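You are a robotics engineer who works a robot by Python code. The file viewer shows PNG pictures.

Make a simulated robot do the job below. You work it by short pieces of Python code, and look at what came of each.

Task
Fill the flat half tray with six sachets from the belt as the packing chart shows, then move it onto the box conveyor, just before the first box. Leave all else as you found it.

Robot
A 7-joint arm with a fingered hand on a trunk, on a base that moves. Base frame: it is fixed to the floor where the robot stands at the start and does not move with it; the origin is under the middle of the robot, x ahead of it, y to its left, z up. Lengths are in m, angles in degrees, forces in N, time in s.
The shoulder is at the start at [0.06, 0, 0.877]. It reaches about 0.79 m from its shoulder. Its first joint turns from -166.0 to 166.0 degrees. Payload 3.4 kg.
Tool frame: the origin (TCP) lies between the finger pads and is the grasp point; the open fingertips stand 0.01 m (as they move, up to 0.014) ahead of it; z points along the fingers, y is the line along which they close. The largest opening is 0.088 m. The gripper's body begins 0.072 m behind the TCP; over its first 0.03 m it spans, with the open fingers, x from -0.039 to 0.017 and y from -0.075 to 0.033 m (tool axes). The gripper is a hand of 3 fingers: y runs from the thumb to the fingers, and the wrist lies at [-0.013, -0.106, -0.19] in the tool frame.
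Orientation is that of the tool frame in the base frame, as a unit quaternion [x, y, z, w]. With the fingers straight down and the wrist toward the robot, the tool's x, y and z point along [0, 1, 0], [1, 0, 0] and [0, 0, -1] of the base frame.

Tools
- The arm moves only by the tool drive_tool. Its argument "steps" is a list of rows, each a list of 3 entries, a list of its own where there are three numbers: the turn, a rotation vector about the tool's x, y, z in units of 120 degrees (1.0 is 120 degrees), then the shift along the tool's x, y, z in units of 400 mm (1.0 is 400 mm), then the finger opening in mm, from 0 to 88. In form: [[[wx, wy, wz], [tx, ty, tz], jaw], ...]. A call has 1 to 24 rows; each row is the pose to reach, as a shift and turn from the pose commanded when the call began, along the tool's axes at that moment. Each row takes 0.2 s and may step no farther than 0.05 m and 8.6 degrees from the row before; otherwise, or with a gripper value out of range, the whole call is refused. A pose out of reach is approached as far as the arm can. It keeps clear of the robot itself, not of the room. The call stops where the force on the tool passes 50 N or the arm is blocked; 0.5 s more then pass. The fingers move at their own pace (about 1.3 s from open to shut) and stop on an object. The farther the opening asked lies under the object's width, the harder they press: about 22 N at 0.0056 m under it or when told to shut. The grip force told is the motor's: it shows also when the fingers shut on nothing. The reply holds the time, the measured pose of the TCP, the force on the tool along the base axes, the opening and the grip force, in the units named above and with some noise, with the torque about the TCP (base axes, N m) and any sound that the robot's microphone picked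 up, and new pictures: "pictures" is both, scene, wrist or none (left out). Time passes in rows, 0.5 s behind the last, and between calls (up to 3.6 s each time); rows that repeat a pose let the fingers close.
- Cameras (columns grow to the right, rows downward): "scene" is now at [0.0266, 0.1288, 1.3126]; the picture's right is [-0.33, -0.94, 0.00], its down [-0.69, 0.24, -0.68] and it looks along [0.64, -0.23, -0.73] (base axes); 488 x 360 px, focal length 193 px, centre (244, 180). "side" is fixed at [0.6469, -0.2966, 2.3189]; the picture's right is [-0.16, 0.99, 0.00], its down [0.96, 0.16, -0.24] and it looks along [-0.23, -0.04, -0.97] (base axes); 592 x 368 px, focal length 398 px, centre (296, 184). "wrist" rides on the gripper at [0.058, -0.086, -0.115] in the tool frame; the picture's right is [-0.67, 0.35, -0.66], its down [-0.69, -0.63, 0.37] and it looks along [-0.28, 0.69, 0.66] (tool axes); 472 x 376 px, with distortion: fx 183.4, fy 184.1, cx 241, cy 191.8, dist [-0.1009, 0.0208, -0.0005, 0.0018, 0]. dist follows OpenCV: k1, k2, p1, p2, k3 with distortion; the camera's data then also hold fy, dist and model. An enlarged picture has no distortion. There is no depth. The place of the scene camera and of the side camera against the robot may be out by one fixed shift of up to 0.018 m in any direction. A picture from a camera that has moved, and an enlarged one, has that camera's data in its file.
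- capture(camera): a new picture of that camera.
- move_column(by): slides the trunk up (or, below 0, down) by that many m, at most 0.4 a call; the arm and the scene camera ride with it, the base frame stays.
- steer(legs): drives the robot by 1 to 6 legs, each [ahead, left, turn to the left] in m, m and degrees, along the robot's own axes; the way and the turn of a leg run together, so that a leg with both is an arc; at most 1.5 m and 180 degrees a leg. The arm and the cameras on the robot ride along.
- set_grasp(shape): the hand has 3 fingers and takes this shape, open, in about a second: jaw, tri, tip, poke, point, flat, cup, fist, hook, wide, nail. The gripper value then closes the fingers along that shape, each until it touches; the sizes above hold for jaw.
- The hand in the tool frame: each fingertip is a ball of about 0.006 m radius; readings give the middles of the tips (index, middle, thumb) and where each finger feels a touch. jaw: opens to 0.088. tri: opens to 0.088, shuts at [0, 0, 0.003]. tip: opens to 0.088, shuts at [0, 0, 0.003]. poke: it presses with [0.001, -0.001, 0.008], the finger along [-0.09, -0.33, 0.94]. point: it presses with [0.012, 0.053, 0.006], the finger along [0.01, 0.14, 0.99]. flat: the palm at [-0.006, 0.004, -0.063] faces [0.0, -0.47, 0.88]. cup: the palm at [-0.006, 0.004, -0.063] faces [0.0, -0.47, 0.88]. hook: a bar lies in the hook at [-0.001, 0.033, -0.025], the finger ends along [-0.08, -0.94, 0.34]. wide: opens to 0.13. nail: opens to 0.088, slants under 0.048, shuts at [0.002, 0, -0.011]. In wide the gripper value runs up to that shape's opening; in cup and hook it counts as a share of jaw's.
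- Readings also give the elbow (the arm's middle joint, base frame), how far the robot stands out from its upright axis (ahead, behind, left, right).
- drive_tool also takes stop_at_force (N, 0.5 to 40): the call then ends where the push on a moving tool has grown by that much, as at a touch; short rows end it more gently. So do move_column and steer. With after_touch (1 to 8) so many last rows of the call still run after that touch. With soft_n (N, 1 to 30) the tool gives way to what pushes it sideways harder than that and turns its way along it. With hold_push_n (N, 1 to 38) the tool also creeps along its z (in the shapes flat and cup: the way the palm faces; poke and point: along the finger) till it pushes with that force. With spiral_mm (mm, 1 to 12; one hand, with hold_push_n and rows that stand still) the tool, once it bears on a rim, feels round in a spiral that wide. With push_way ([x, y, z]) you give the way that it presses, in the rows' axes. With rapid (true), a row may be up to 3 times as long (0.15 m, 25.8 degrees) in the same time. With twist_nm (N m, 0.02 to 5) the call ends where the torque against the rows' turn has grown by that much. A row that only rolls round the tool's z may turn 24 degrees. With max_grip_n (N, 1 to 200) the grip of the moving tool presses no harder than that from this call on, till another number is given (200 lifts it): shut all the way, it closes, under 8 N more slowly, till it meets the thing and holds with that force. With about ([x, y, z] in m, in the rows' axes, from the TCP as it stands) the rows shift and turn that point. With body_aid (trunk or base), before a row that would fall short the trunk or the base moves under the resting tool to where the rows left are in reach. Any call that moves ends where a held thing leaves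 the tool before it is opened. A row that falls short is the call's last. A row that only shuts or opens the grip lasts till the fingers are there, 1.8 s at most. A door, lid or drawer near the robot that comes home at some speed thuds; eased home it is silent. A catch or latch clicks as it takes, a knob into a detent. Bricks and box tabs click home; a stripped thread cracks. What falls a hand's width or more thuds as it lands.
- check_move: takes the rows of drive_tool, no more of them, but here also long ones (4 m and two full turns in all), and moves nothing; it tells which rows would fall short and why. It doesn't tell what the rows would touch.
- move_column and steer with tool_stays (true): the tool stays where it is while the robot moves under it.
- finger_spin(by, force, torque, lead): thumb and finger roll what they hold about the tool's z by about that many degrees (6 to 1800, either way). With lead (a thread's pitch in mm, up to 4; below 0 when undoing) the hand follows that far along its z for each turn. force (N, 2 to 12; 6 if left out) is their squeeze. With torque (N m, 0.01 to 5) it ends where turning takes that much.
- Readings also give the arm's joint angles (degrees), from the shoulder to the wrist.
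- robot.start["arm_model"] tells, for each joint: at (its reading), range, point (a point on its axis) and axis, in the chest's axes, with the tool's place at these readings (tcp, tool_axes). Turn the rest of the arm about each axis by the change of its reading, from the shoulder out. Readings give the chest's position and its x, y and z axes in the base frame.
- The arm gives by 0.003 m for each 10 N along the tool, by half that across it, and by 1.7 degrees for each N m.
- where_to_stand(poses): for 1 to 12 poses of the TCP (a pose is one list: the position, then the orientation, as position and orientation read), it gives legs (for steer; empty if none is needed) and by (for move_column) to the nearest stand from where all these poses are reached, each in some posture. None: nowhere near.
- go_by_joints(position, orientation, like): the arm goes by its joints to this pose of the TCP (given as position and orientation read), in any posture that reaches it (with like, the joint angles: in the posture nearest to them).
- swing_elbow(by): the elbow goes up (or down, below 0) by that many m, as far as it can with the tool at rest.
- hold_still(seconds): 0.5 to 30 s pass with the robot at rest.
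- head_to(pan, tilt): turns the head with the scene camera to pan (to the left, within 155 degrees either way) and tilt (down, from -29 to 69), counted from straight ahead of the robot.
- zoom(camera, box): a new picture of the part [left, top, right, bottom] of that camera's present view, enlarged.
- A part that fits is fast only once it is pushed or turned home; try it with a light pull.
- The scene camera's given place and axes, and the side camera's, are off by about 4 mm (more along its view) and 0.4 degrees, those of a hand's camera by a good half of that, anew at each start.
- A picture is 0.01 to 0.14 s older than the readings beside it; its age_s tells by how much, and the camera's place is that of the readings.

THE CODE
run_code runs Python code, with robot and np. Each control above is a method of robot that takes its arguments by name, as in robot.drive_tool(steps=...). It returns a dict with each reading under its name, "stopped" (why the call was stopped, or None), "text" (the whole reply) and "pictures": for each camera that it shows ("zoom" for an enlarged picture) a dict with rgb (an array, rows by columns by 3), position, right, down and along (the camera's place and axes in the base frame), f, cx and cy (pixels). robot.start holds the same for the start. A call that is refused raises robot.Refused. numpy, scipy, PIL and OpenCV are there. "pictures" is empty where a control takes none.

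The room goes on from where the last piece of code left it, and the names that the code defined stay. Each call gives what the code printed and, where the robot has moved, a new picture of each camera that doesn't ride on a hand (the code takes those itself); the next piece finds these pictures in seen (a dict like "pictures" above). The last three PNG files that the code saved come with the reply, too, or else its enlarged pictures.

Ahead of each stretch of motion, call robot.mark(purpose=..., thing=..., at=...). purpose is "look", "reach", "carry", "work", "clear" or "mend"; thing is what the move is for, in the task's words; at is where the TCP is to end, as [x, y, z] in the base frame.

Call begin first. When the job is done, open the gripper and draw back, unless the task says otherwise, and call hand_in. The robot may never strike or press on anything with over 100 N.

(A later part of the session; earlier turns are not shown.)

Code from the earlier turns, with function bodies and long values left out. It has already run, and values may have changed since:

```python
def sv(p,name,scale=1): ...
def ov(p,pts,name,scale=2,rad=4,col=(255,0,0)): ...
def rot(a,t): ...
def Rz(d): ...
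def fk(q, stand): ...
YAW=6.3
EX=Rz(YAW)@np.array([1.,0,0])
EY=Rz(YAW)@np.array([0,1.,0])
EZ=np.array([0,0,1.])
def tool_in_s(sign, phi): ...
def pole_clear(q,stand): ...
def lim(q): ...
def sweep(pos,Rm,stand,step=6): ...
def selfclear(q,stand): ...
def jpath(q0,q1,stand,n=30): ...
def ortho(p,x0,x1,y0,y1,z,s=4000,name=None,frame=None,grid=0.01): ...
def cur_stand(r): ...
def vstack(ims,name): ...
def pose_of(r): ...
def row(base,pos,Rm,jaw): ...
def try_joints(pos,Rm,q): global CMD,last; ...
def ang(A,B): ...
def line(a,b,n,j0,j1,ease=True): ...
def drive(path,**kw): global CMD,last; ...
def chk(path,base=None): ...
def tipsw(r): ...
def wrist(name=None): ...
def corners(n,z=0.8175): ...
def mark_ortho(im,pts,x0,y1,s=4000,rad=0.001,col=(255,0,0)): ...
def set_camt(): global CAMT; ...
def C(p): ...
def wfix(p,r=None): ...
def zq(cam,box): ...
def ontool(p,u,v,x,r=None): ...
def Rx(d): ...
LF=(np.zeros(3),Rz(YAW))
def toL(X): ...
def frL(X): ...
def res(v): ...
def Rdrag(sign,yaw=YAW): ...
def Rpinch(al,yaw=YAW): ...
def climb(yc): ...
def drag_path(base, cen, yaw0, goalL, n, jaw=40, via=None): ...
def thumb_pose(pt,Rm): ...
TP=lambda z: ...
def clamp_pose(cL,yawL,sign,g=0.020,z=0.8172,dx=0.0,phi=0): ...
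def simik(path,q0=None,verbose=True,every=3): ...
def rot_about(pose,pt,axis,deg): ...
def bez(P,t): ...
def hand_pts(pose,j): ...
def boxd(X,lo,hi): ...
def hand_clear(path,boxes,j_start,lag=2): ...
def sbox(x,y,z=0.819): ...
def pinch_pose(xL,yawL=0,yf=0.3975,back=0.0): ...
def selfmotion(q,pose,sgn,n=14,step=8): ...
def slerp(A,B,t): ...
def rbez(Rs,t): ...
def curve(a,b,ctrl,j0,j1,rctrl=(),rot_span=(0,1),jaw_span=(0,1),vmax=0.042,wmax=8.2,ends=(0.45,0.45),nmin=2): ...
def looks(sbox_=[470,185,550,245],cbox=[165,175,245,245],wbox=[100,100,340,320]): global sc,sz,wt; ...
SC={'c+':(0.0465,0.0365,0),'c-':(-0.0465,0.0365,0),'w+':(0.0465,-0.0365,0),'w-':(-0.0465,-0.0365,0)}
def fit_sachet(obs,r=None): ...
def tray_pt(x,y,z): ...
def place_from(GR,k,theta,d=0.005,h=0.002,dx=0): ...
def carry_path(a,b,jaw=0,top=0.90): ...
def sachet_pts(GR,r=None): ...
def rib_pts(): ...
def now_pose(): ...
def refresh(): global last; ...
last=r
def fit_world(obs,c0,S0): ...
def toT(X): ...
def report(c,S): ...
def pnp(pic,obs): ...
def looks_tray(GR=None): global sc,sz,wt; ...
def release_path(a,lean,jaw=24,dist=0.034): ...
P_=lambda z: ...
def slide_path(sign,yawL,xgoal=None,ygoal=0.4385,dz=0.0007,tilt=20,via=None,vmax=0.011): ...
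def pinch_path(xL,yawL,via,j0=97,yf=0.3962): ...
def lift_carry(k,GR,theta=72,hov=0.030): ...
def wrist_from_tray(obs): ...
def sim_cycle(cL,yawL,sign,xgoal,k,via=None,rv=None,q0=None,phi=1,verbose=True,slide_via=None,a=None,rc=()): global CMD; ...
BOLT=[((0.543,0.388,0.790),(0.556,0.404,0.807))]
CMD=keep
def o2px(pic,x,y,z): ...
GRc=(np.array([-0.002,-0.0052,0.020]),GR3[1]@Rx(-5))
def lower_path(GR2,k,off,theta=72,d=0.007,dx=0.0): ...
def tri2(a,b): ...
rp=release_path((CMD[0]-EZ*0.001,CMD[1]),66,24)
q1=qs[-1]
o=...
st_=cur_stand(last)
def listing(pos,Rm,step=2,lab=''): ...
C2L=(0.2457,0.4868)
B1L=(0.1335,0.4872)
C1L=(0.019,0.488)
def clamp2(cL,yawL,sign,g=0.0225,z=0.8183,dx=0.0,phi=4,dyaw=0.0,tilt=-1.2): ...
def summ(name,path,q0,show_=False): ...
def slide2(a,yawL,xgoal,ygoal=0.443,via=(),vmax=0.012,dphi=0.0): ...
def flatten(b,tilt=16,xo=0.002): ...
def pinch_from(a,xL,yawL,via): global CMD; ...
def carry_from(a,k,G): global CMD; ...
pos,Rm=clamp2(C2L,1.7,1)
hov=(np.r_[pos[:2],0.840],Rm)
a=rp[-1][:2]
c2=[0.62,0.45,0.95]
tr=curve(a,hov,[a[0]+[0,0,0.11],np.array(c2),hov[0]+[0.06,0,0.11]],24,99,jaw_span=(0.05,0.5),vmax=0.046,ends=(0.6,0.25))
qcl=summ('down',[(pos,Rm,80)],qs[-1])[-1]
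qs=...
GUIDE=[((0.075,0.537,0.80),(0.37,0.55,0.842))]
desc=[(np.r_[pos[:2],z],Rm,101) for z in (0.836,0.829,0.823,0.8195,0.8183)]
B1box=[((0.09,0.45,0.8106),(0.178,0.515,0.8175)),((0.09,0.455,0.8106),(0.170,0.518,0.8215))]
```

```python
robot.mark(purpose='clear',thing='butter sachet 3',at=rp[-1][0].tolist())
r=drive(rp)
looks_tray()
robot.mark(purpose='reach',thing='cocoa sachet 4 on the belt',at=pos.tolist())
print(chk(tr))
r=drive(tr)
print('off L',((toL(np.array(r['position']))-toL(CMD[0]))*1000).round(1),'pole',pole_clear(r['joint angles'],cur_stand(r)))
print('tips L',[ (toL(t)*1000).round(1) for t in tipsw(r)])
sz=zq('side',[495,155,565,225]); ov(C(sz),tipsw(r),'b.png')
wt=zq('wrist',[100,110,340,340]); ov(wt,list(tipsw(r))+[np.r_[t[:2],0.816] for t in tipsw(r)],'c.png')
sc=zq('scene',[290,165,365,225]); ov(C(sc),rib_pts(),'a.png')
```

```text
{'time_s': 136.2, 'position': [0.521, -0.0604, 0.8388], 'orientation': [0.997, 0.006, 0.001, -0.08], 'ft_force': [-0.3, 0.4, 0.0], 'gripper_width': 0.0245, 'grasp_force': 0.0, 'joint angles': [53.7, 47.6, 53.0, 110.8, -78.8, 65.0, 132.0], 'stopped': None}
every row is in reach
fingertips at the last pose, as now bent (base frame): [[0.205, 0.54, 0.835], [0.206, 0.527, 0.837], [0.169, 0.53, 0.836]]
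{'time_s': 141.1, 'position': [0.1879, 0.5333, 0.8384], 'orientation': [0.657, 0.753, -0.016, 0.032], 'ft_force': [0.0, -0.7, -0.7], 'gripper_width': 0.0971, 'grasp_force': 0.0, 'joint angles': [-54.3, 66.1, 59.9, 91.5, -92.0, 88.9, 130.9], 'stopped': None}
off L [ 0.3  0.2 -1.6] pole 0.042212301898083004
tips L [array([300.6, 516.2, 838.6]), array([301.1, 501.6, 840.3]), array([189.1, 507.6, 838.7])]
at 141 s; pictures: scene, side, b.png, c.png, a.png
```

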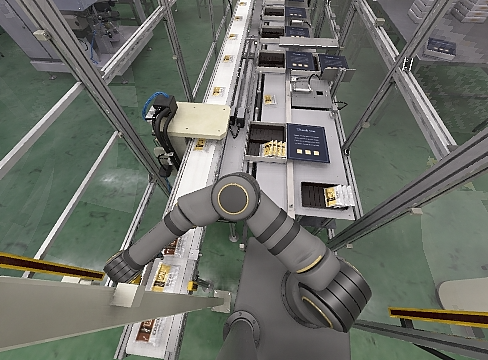

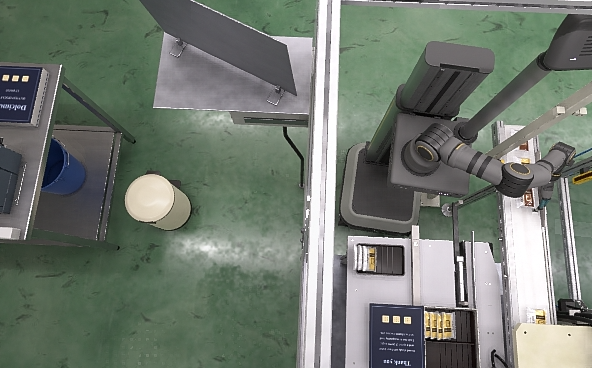

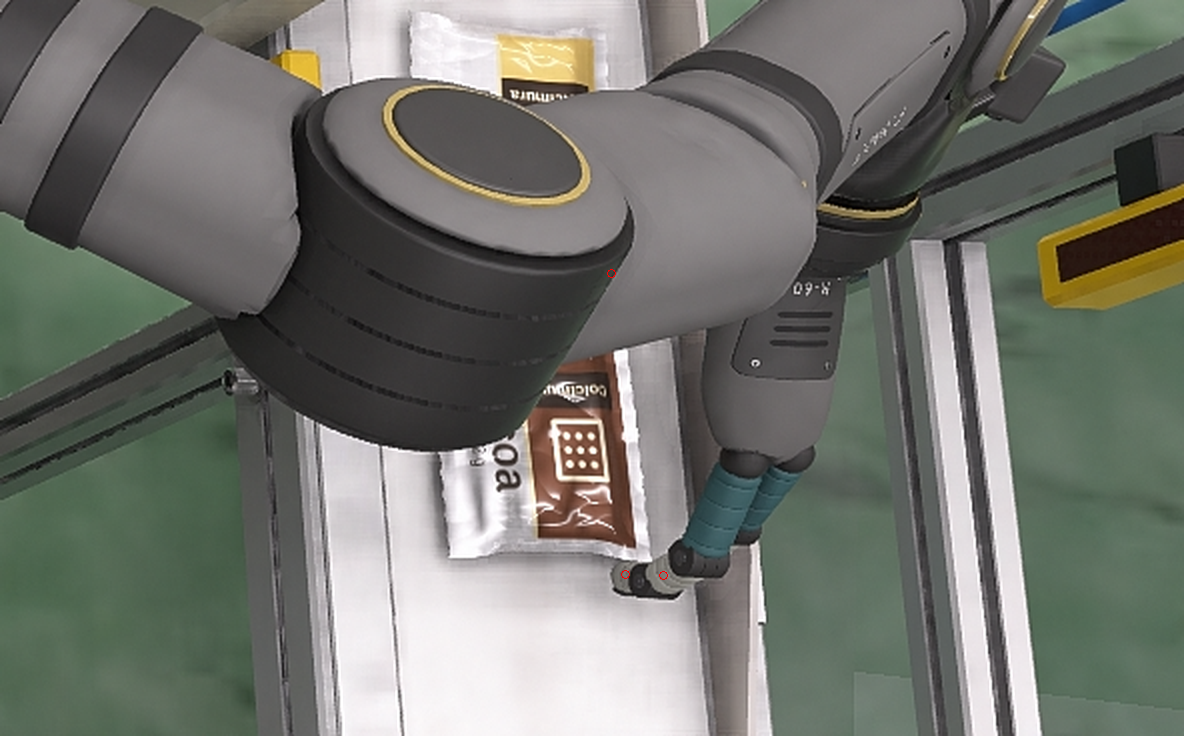

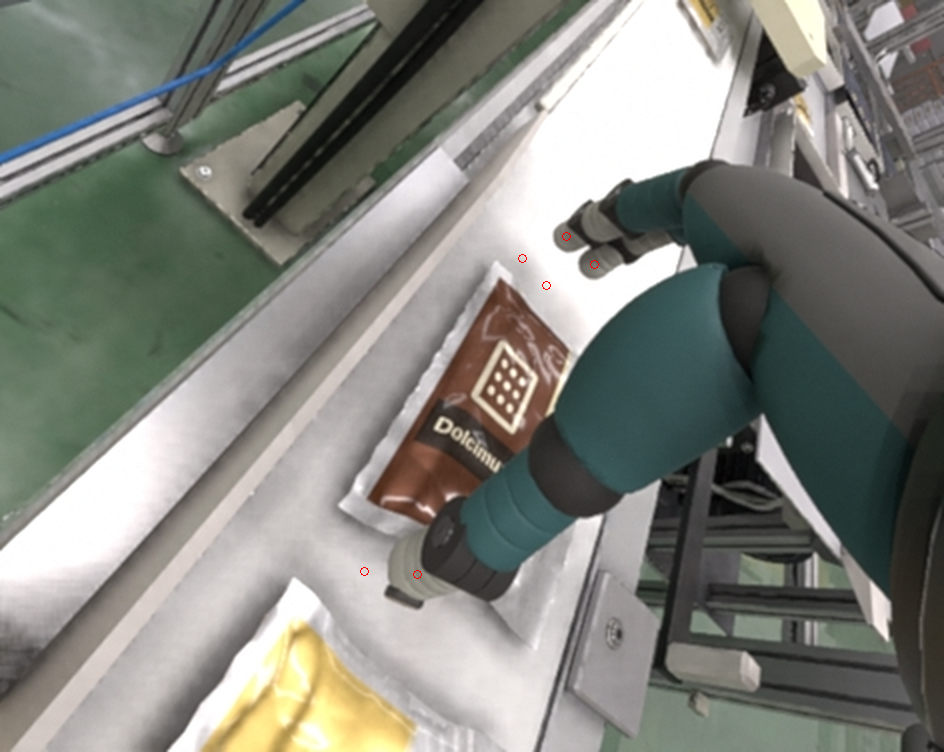

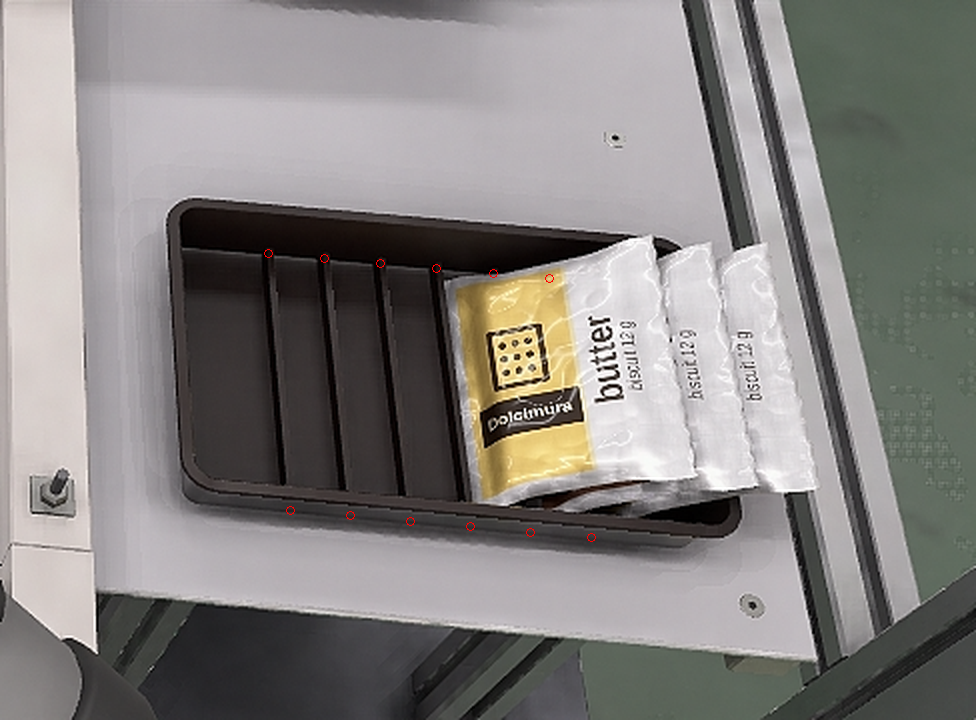

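```python
Rm=CMD[1]@Rx(-0.3); xy=CMD[0][:2]+(EX*0.0003)[:2]
desc=[(np.r_[xy,z],Rm,101) for z in (0.836,0.829,0.823,0.8198,0.8186)]
r=drive(desc)
print('tips L',[ (toL(t)*1000).round(1) for t in tipsw(r)]); print(r['text'][:420])
if abs(r['ft_force'][2])<2.5 and 'touch' not in r['text']:
    r=drive([(np.r_[xy,0.8188],Rm,80)]*3,max_grip_n=3)
    print(r['text'][:560]); print('tips L',[ (toL(t)*1000).round(1) for t in tipsw(r)])
sz=zq('side',[500,170,560,220]); ortho(sz,0.17,0.33,0.42,0.55,0.819,s=6000,frame=LF,grid=0.005,name='b.png')
wt=zq('wrist',[100,110,340,340]); ov(wt,list(tipsw(r)),'c.png')
```

```text
{'time_s': 143.2, 'position': [0.1876, 0.5334, 0.8168], 'orientation': [0.657, 0.753, -0.012, 0.035], 'ft_force': [0.2, 0.6, -0.7], 'gripper_width': 0.1018, 'grasp_force': 0.0, 'joint angles': [-55.9, 68.2, 57.5, 90.6, -93.4, 87.5, 132.5], 'stopped': None}
tips L [array([300.5, 516.1, 819. ]), array([302. , 501.8, 818.5]), array([189. , 508.8, 816.8])]
time_s: 143.2
position: [0.1876, 0.5334, 0.8168]
orientation: [0.657, 0.753, -0.012, 0.035]
ft_force: [0.2, 0.6, -0.7]
ft_torque: [0.02, 0.04, 0.01]
gripper_width: 0.1018
grasp_force: 0.0
shape: wide
fingertips: [[0.005, 0.0557, -0.001], [-0.0093, 0.0568, 0.0005], [0.0006, -0.056, -0.0016]]
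joint angles: [-55.9, 68.2, 57.5, 90.6, -93.4, 87.5, 132.5]
elbow: [0.2424, 0.2981, 1.1507]
joints allow a turn about the tool's
{'time_s': 144.8, 'position': [0.1875, 0.5335, 0.8173], 'orientation': [0.657, 0.753, -0.012, 0.035], 'ft_force': [-0.3, 0.2, 1.0], 'gripper_width': 0.0842, 'grasp_force': 2.8, 'joint angles': [-55.9, 68.1, 57.5, 90.6, -93.3, 87.5, 132.5], 'stopped': None}
time_s: 144.8
position: [0.1875, 0.5335, 0.8173]
orientation: [0.657, 0.753, -0.012, 0.035]
ft_force: [-0.3, 0.2, 1.0]
mean force: [-0.04, 0.05, 0.91]
ft_torque: [0.02, 0.02, -0.02]
gripper_width: 0.0842
grasp_force: 2.8
shape: wide
fingertips: [[0.0057, 0.0494, 0.002], [-0.0084, 0.0504, 0.0016], [-0.0006, -0.0516, 0.0007]]
touch: [[0.0052, 0.0463, 0.0027], -, [0.0, -0.0471, 0.0022]]
joint angles: [-55.9, 68.1, 57.5, 90.6, -93.3, 87.5, 132.5]
elbow: [0.2424, 0.2981, 1.1507]
joints allow a turn about the tool's z of: [80.0, -90.0]
trunk travel left (down,
tips L [array([294.2, 516.6, 816.3]), array([295.5, 502.6, 817.7]), array([193.4, 507.7, 815.2])]
at 145 s; pictures: scene, side, b.png, c.png
```

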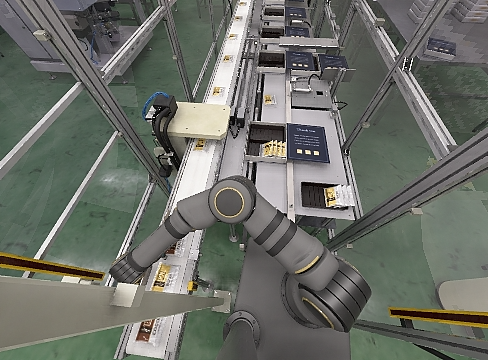

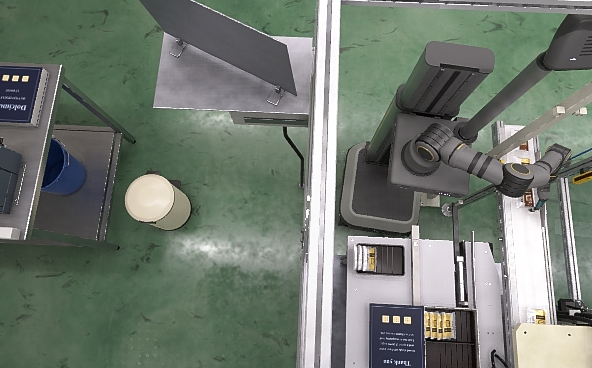

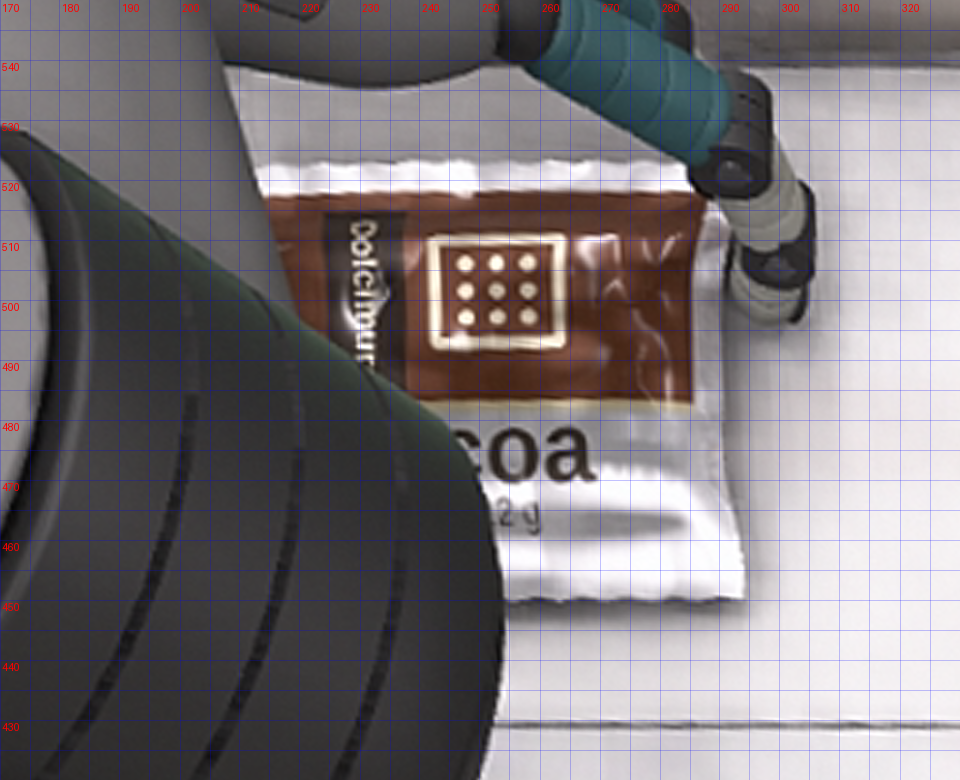

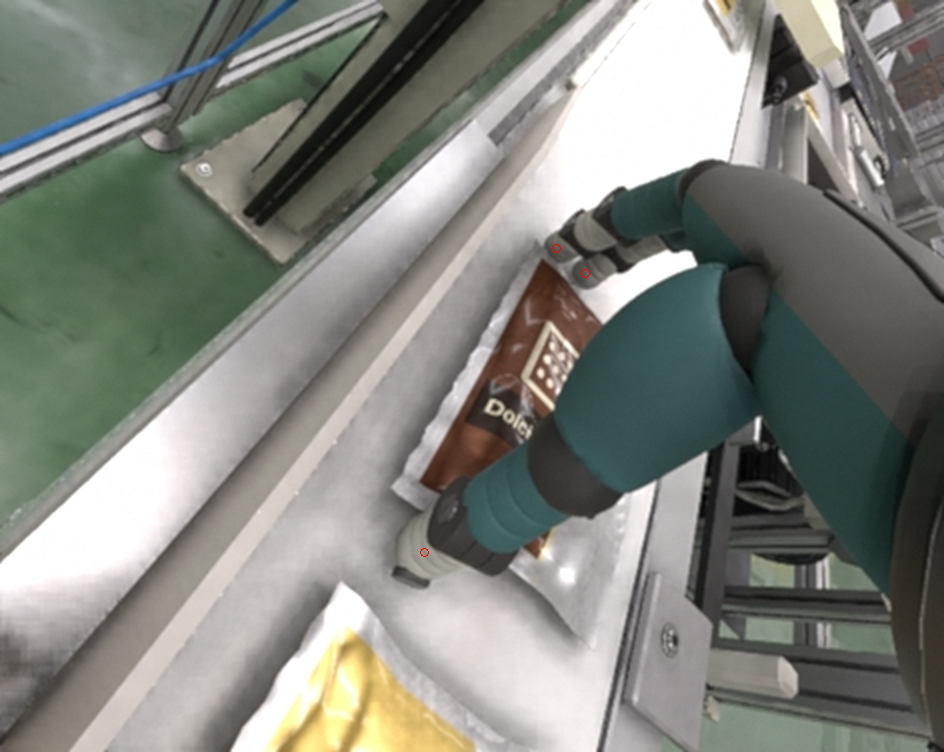

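```python
sl=slide2(CMD,0.3,0.482,ygoal=0.4428,via=[(0.40,0.509),(0.475,0.505)],vmax=0.016)
# slow down over the rail
print(len(sl)); print(np.array([toL(w[0]) for w in sl]).round(4))
qs=summ('slide',sl,np.array(last['joint angles']))
```

```text
19
[[0.2508 0.5093 0.819 ]
 [0.262  0.5092 0.819 ]
 [0.2775 0.5091 0.819 ]
 [0.293  0.509  0.819 ]
 [0.3085 0.5087 0.819 ]
 [0.3239 0.5084 0.819 ]
 [0.3394 0.5078 0.819 ]
 [0.3549 0.5071 0.819 ]
 [0.3703 0.506  0.819 ]
 [0.3858 0.5046 0.819 ]
 [0.4011 0.5026 0.819 ]
 [0.4164 0.4998 0.819 ]
 [0.4314 0.496  0.819 ]
 [0.4459 0.4906 0.819 ]
 [0.4593 0.483  0.819 ]
 [0.4705 0.4724 0.819 ]
 [0.4782 0.459  0.8192]
 [0.4812 0.4482 0.8213]
 [0.482  0.4428 0.8216]]
slide 19 end [ -27.   63.   52.   90. -100.   68.  110.] lim 28 err 0.0000 pole 0.044 self 0.102 dq 3
at 145 s; pictures: none, as the robot has not moved
```

```python
def slide3(a,yawL,xgoal,ygoal=0.4428,via=(),vmax=0.018,vend=0.008,M1=None,rot_span=(0,0.45)):
    p0,M0=a[:2]; M1=Rz(-yawL)@M0 if M1 is None else M1
    Pp=[p0]+[frL([v[0],v[1],p0[2]]) for v in via]+[frL([xgoal,ygoal,p0[2]])]
    ts=np.linspace(0,1,400); ps=np.array([bez(Pp,t) for t in ts]); s_=np.r_[0,np.cumsum(np.linalg.norm(np.diff(ps,axis=0),axis=1))]; Lg=s_[-1]
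    v=np.minimum.reduce([np.full_like(s_,vmax),0.003+0.55*s_,np.minimum(0.0025+0.55*(Lg-s_),vend+0.25*np.maximum(Lg-s_-0.035,0))])
    tt=np.r_[0,np.cumsum(np.diff(s_)/v[1:])]; n=int(np.ceil(tt[-1])); out=[]
    for k in range(1,n+1):
        sk=np.interp(k/n*tt[-1],tt,s_); p=bez(Pp,np.interp(sk,s_,ts)); u=np.clip((sk/Lg-rot_span[0])/(rot_span[1]-rot_span[0]),0,1)
        out.append((p+EZ*(0.0002+0.0026*np.clip((ygoal+0.017-toL(p)[1])/0.013,0,1)),slerp(M0,M1,u),80))
    return out
sl=slide3(CMD,0.3,0.482,via=[(0.40,0.509),(0.475,0.505)],vmax=0.019)
print(len(sl)); print(np.array([toL(w[0]) for w in sl]).round(4)[[0,1,2,3,4,-8,-7,-6,-5,-4,-3,-2,-1]])
robot.mark(purpose='work',thing='cocoa sachet 4: slide it over the belt edge',at=sl[-1][0].tolist())
r=drive(sl,max_grip_n=3)
print(r['text'][:560]); print('tips L',[ (toL(t)*1000).round(1) for t in tipsw(r)])
sz=zq('side',[485,228,555,288]); ortho(sz,0.40,0.57,0.36,0.50,0.819,s=6000,frame=LF,grid=0.005,name='b.png')
wt=zq('wrist',[100,110,340,340]); ov(wt,list(tipsw(r)),'c.png')
```

```text
21
[[0.2496 0.5093 0.819 ]
 [0.2568 0.5093 0.819 ]
 [0.269  0.5092 0.819 ]
 [0.287  0.5091 0.819 ]
 [0.3053 0.5088 0.819 ]
 [0.4582 0.4837 0.819 ]
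 [0.4658 0.4775 0.819 ]
 [0.4711 0.4716 0.819 ]
 [0.4753 0.4651 0.819 ]
 [0.4785 0.4581 0.8193]
 [0.4806 0.4509 0.8208]
 [0.4816 0.4458 0.8216]
 [0.482  0.4428 0.8216]]
{'time_s': 149.5, 'position': [0.4279, 0.4909, 0.8199], 'orientation': [0.658, 0.752, -0.014, 0.033], 'ft_force': [-0.2, 1.6, 2.7], 'gripper_width': 0.0814, 'grasp_force': 2.9, 'joint angles': [-26.9, 63.1, 52.0, 91.2, -99.8, 67.4, 110.4], 'stopped': None}
time_s: 149.5
position: [0.4279, 0.4909, 0.8199]
orientation: [0.658, 0.752, -0.014, 0.033]
ft_force: [-0.2, 1.6, 2.7]
ft_torque: [0.0, 0.09, -0.1]
gripper_width: 0.0814
grasp_force: 2.9
shape: wide
fingertips: [[0.0045, 0.0447, 0.0037], [-0.0092, 0.0437, 0.0035], [0.0007, -0.0485, 0.0022]]
touch: [[0.0071, 0.0317, -0.027], -, [0.0009, -0.0455, 0.0054]]
joint angles: [-26.9, 63.1, 52.0, 91.2, -99.8, 67.4, 110.4]
elbow: [0.3313, 0.2072, 1.1689]
joints allow a turn about the tool's z of: [70.0, -60.0]
trunk travel left (down, up): [-0.543, 0.047]
robot x, 
tips L [array([523.8, 446.3, 816.9]), array([523.2, 432.6, 818. ]), array([430.7, 440.4, 816.6])]
at 150 s; pictures: scene, side, b.png, c.png
```

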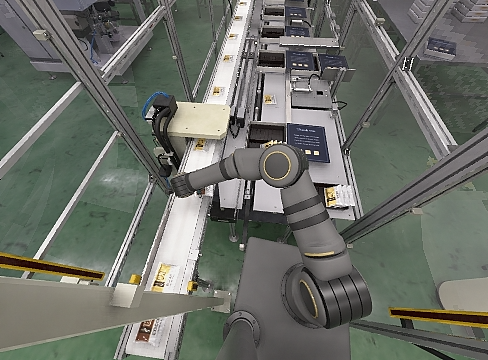

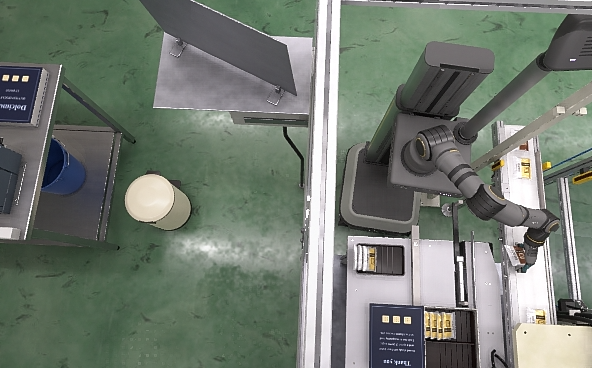

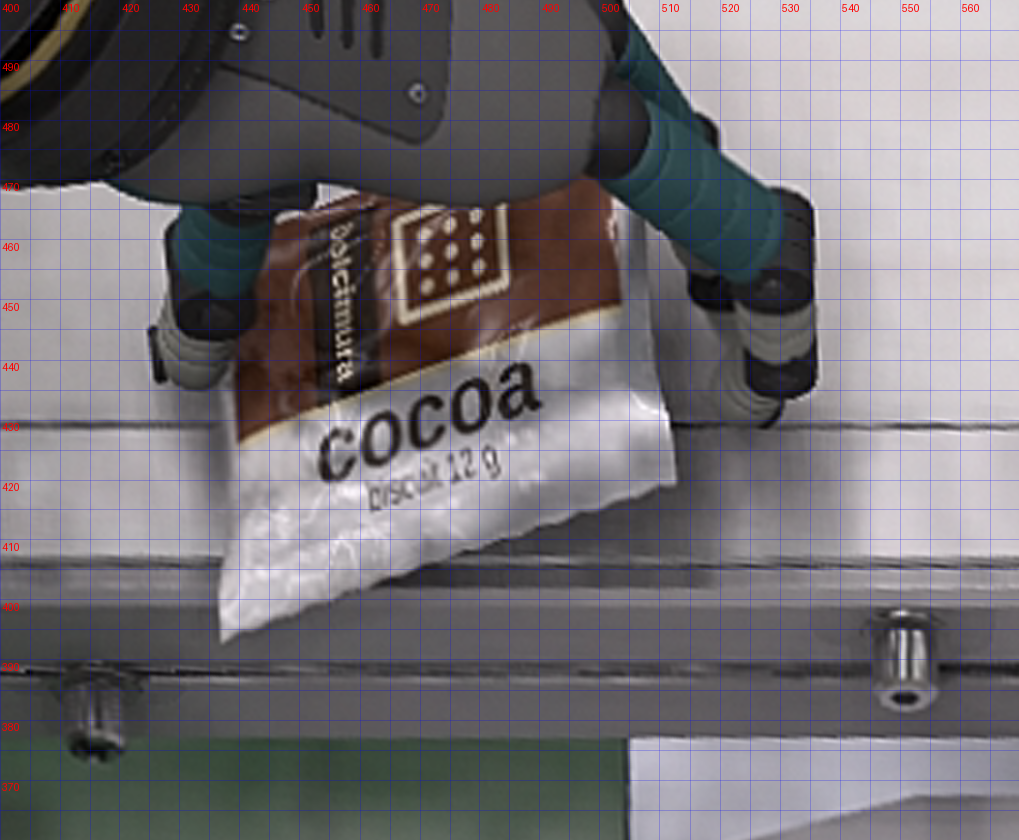

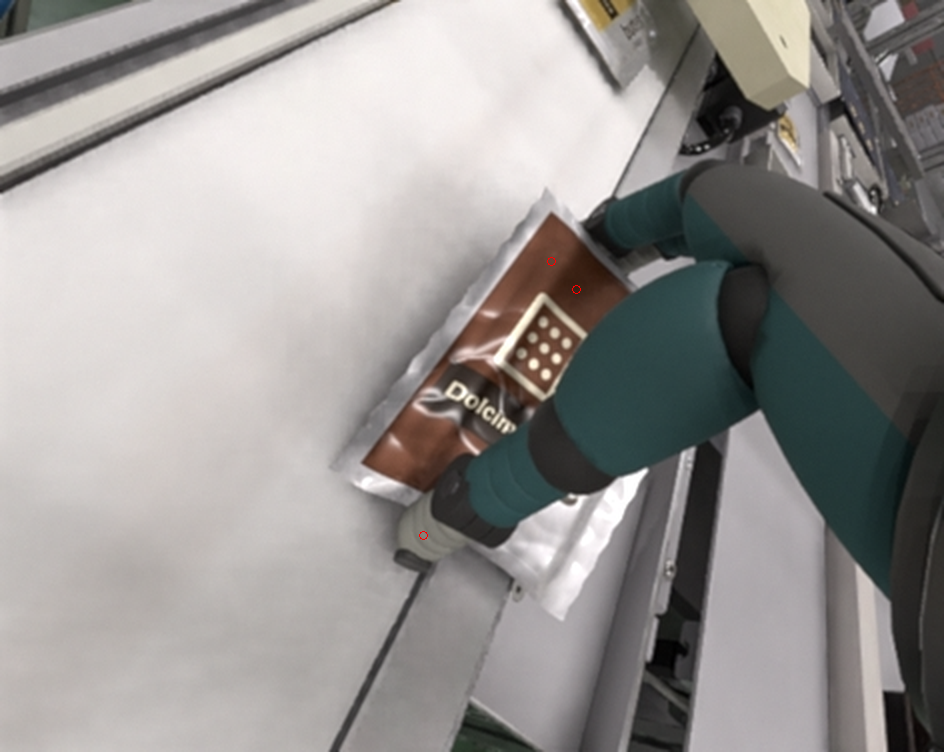

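```python
obs=[('c+',wt,547,187),('c-',wt,331,467),('w-',wt,560,620),('w-',sz,*o2px(sz,0.4365,0.393,0.819)),('w+',sz,*o2px(sz,0.5125,0.4195,0.819))]
keepSC=SC; SC={k:(v[0]*0.94,v[1],0) for k,v in keepSC.items()}
c,S=fit_world(obs,frL([0.475,0.433,0.83]),Rz(YAW+5)@rot(np.array([0,1.,0]),np.radians(-22)))
for k in SC: print(k,(toL(c+S@SC[k])*1000).round(1))
SC=keepSC; print(toL(c), (Rz(YAW).T@S).round(3))
sc=zq('scene',[160,165,230,225]); sv(sc,'a.png',2)
```

```text
res [ 0.  -1.2 -1.  -0.5  0.7  0.2 -1.  -0.6 -0.3  0.3]
c+ [511.2 473.7 845.3]
c- [432.1 465.7 809. ]
w+ [514.9 401.2 853.2]
w- [435.8 393.2 816.9]
[0.4735 0.4335 0.8311] [[ 0.905 -0.051 -0.422]
 [ 0.091  0.993  0.077]
 [ 0.415 -0.108  0.903]]
at 150 s; pictures: a.png
```

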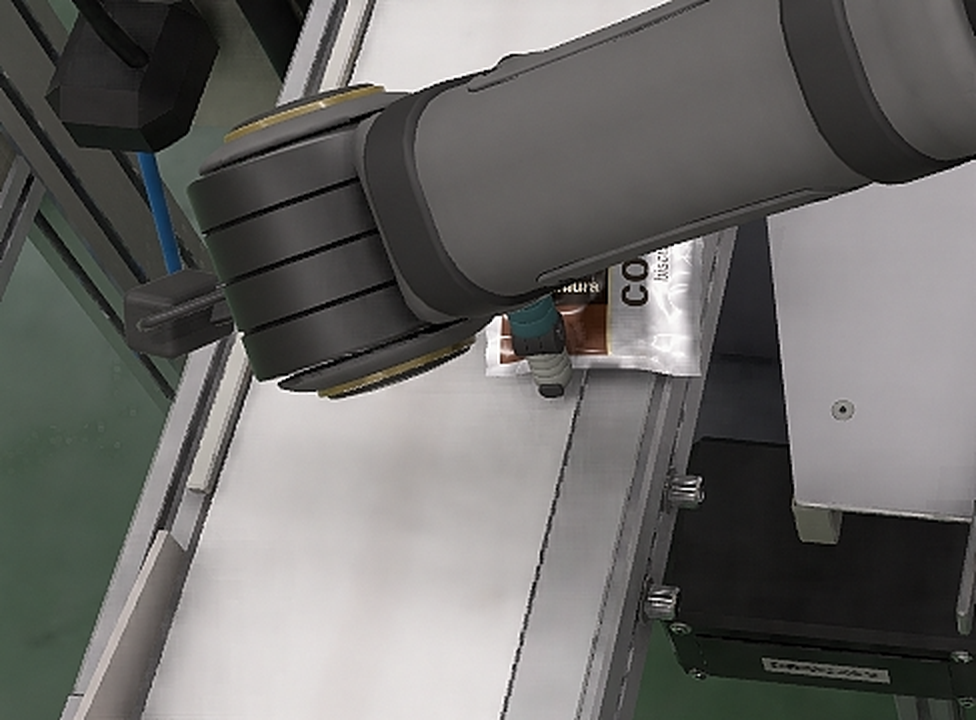

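```python
th=tipsw(last)[2]; out=[]
for f,dz in ((0.15,0.0014),(0.5,0.0024),(0.85,0.0025),(1,0.0025)):
    p_,M_=rot_about(CMD,th,EZ,-2.5*f); out.append((p_-EY*0.0125*f+EZ*dz,M_,80))
robot.mark(purpose='work',thing='cocoa sachet 4: slide it over the belt edge',at=out[-1][0].tolist())
r=drive(out,max_grip_n=3)
print(r['text'][:560]); print('tips L',[ (toL(t)*1000).round(1) for t in tipsw(r)])
sz=zq('side',[485,228,555,288]); ortho(sz,0.40,0.57,0.36,0.50,0.819,s=6000,frame=LF,grid=0.005,name='b.png')
wt=zq('wrist',[100,110,340,340]); ov(wt,list(tipsw(r)),'c.png')
sc=zq('scene',[160,165,230,225]); ortho(sc,0.40,0.57,0.36,0.50,0.815,s=6000,frame=LF,grid=0.005,name='a.png')
```

```text
{'time_s': 150.9, 'position': [0.4312, 0.4783, 0.8224], 'orientation': [0.675, 0.737, -0.016, 0.034], 'ft_force': [0.9, 0.8, 1.2], 'gripper_width': 0.0794, 'grasp_force': 0.7, 'joint angles': [-25.1, 62.6, 52.8, 93.3, -99.8, 69.0, 112.6], 'stopped': None}
time_s: 150.9
position: [0.4312, 0.4783, 0.8224]
orientation: [0.675, 0.737, -0.016, 0.034]
ft_force: [0.9, 0.8, 1.2]
ft_torque: [0.0, 0.05, -0.01]
gripper_width: 0.0794
grasp_force: 0.7
shape: wide
fingertips: [[0.0045, 0.0447, 0.0037], [-0.0091, 0.0449, 0.004], [-0.0002, -0.048, 0.0027]]
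touch: [[0.0063, 0.033, -0.0261], -, [-0.0001, -0.0432, 0.0051]]
joint angles: [-25.1, 62.6, 52.8, 93.3, -99.8, 69.0, 112.6]
elbow: [0.3367, 0.202, 1.1697]
joints allow a turn about the tool's z of: [70.0, -60.0]
trunk travel left (down, up): [-0.543, 0.047]
robot x, y
tips L [array([525.9, 431.4, 819.4]), array([525.8, 417.8, 820.1]), array([433.2, 428.7, 818.7])]
at 151 s; pictures: scene, side, b.png, c.png, a.png
```

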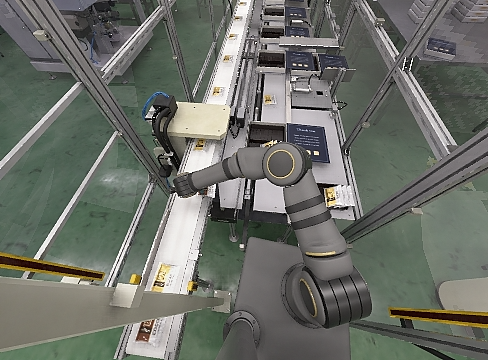

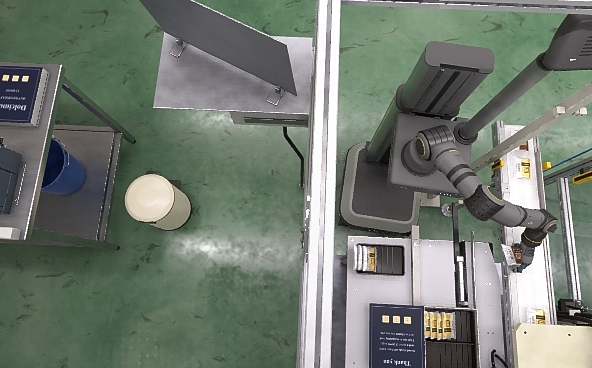

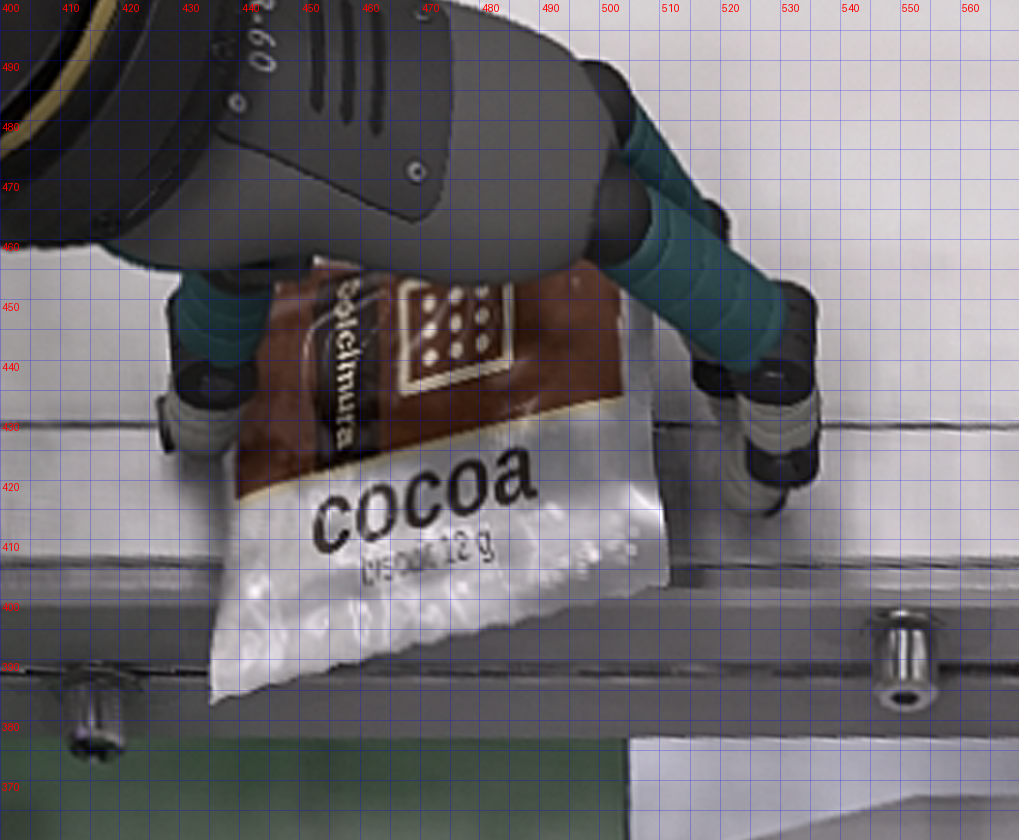

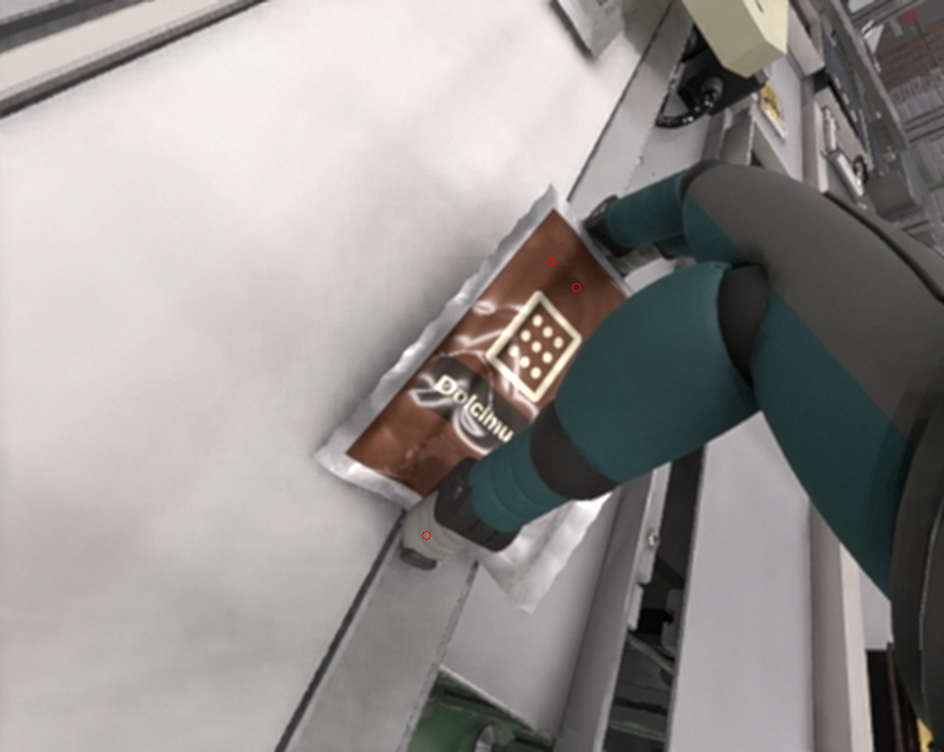

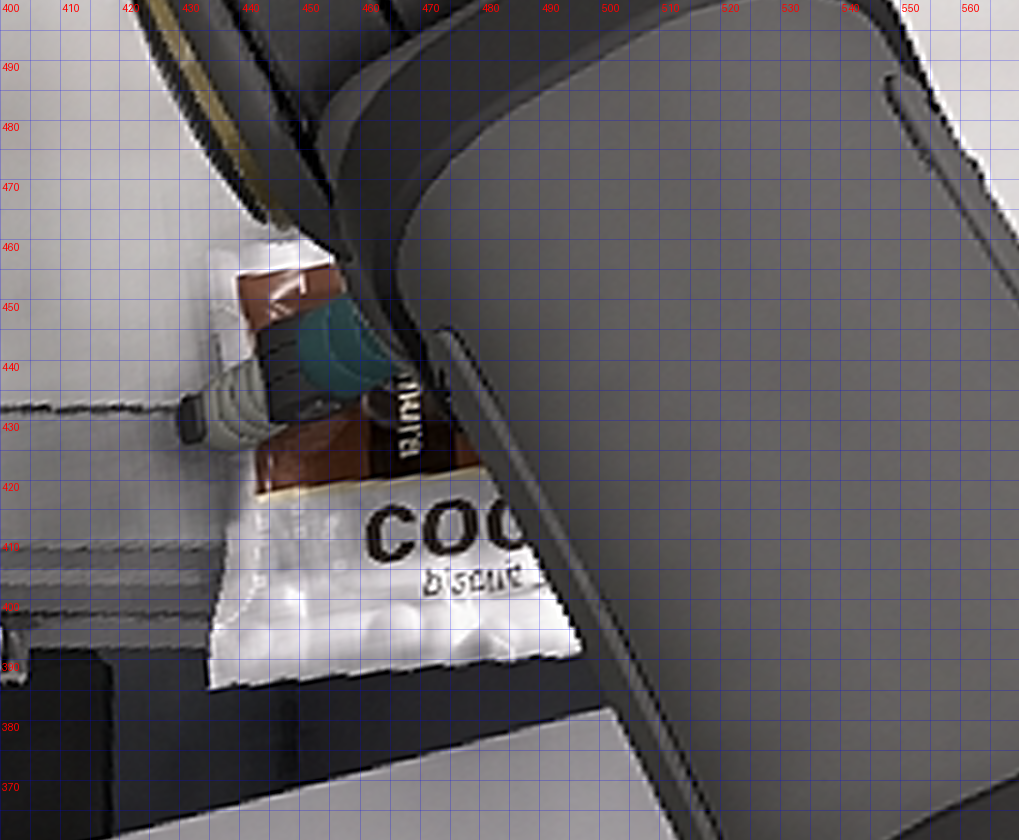

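```python
p_,M_=CMD
out=[(p_+EX*0.002,M_,94),(p_+EX*0.004,M_,108),(p_+EX*0.004+EZ*0.002,M_,110),(p_+EX*0.004+EZ*0.011,M_,110),(p_+EX*0.004+EZ*0.026,M_,110)]
r=drive(out,max_grip_n=3)
sz=zq('side',[485,228,555,288]); ortho(sz,0.40,0.57,0.36,0.50,0.819,s=6000,frame=LF,grid=0.005,name='b.png')
wt=zq('wrist',[100,110,340,340]); ov(wt,list(tipsw(r)),'c.png')
```

```text
{'time_s': 152.5, 'position': [0.4346, 0.4774, 0.8478], 'orientation': [0.675, 0.737, -0.016, 0.033], 'ft_force': [-0.2, -0.6, 0.1], 'gripper_width': 0.11, 'grasp_force': 0.1, 'joint angles': [-23.7, 59.2, 54.6, 94.1, -97.0, 69.6, 110.1], 'stopped': None}
at 153 s; pictures: scene, side, b.png, c.png
```

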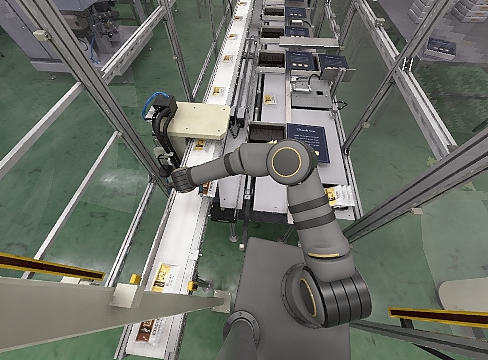

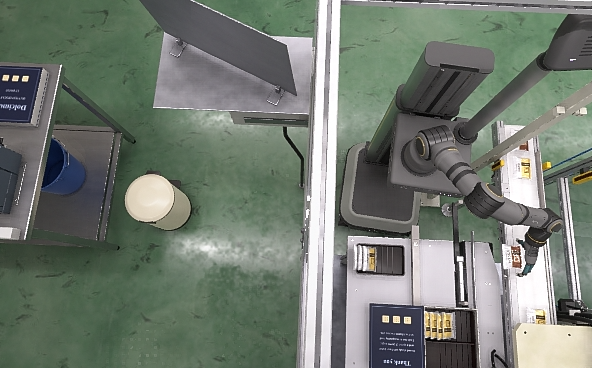

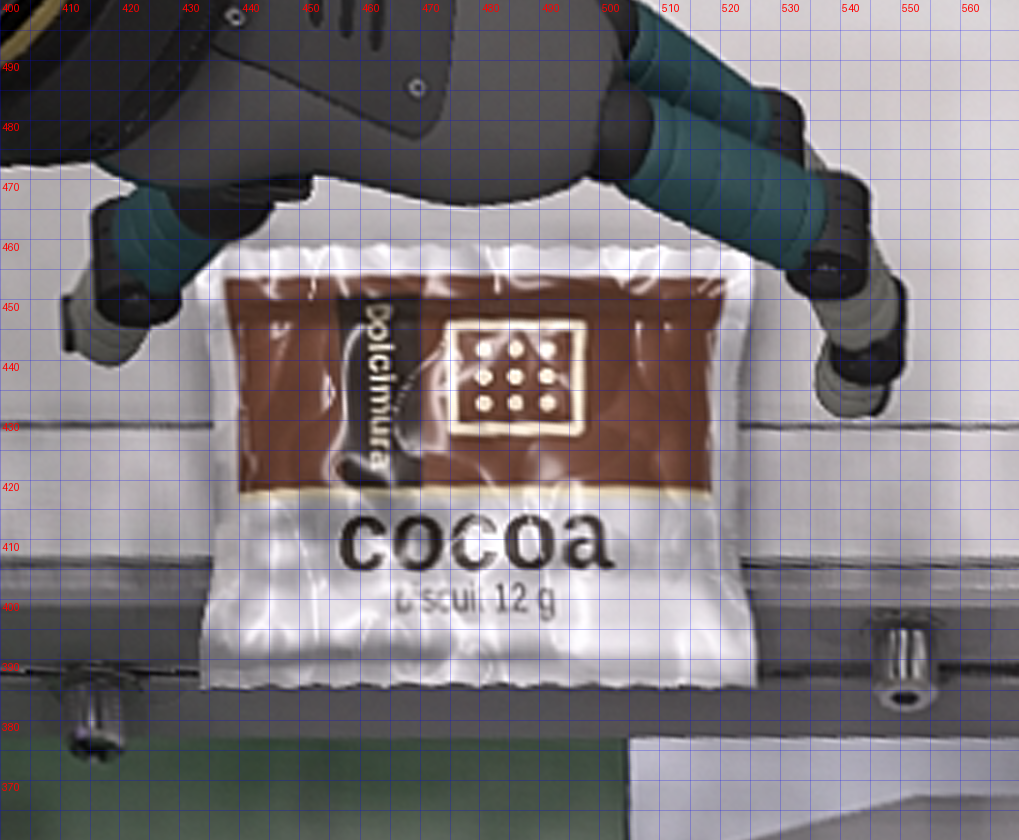

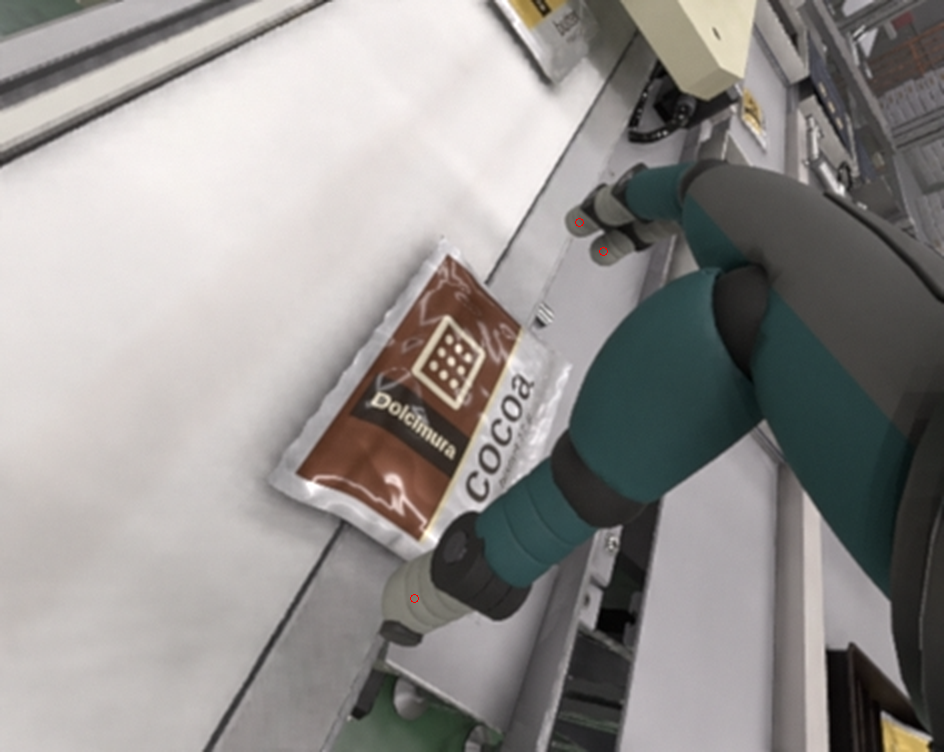

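```python
pp=pinch_path(0.4825,0.0,[Rpinch(60,YAW+35)],j0=110,yf=0.3966)
sb=[sbox(0.4795,0.422)]
BOLT2=BOLT+[((0.409,0.385,0.775),(0.421,0.404,0.792))]
print(len(pp),hand_clear(pp,sb,110),hand_clear(pp,BOLT2,110))
print(chk(pp)); qs=summ('pinch',pp,np.array(last['joint angles']))
robot.mark(purpose='reach',thing='cocoa sachet 4: its overhanging edge',at=pp[-1][0].tolist())
r=drive(pp[:-6])
o_=toL(np.array(r['position']))-toL(CMD[0]); print('off L',(o_*1000).round(1),'ang',ang(CMD[1],pose_of(r)[1])); refresh()
print('tips L',[ (toL(t)*1000).round(1) for t in tipsw(r)])
sz=zq('side',[475,228,545,288]); ov(C(sz),tipsw(last),'b.png')
wt=zq('wrist',[100,110,340,340]); ov(wt,tipsw(last),'c.png')
```

```text
22 [18 21 20 20 21 22 23 22 22 22 23 24 24 23 21 15 11  7  8 10 -6 -6] [38 37 39 42 46 51 53 54 56 57 59 60 60 60 58 52 50 48 45 44 44 44]
every row is in reach
fingertips at the last pose, as now bent (base frame): [[0.443, 0.42, 0.765], [0.429, 0.42, 0.765], [0.432, 0.47, 0.876]]
pinch 22 end [ 12.  71.  64. 105. -67.  34. 162.] lim 10 err 0.0000 pole 0.210 self 0.085 dq 6
{'time_s': 156.2, 'position': [0.4377, 0.4211, 0.8334], 'orientation': [0.843, 0.044, -0.033, -0.535], 'ft_force': [-0.3, -0.3, 0.0], 'gripper_width': 0.0375, 'grasp_force': 0.1, 'joint angles': [19.1, 69.7, 66.6, 109.9, -65.8, 35.3, 159.5], 'stopped': None}
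off L [-1.2 -1.4  0.7] ang 0.519667983953432
at rest [0.4395 0.4227 0.8347] vs reading [1.8 1.6 1.3] vs cmd [0.8 0.1 2. ]
tips L [array([486.1, 362.3, 809.4]), array([472.1, 362.6, 809.8]), array([480.7, 385.6, 855.6])]
at 156 s; pictures: scene, side, b.png, c.png
```

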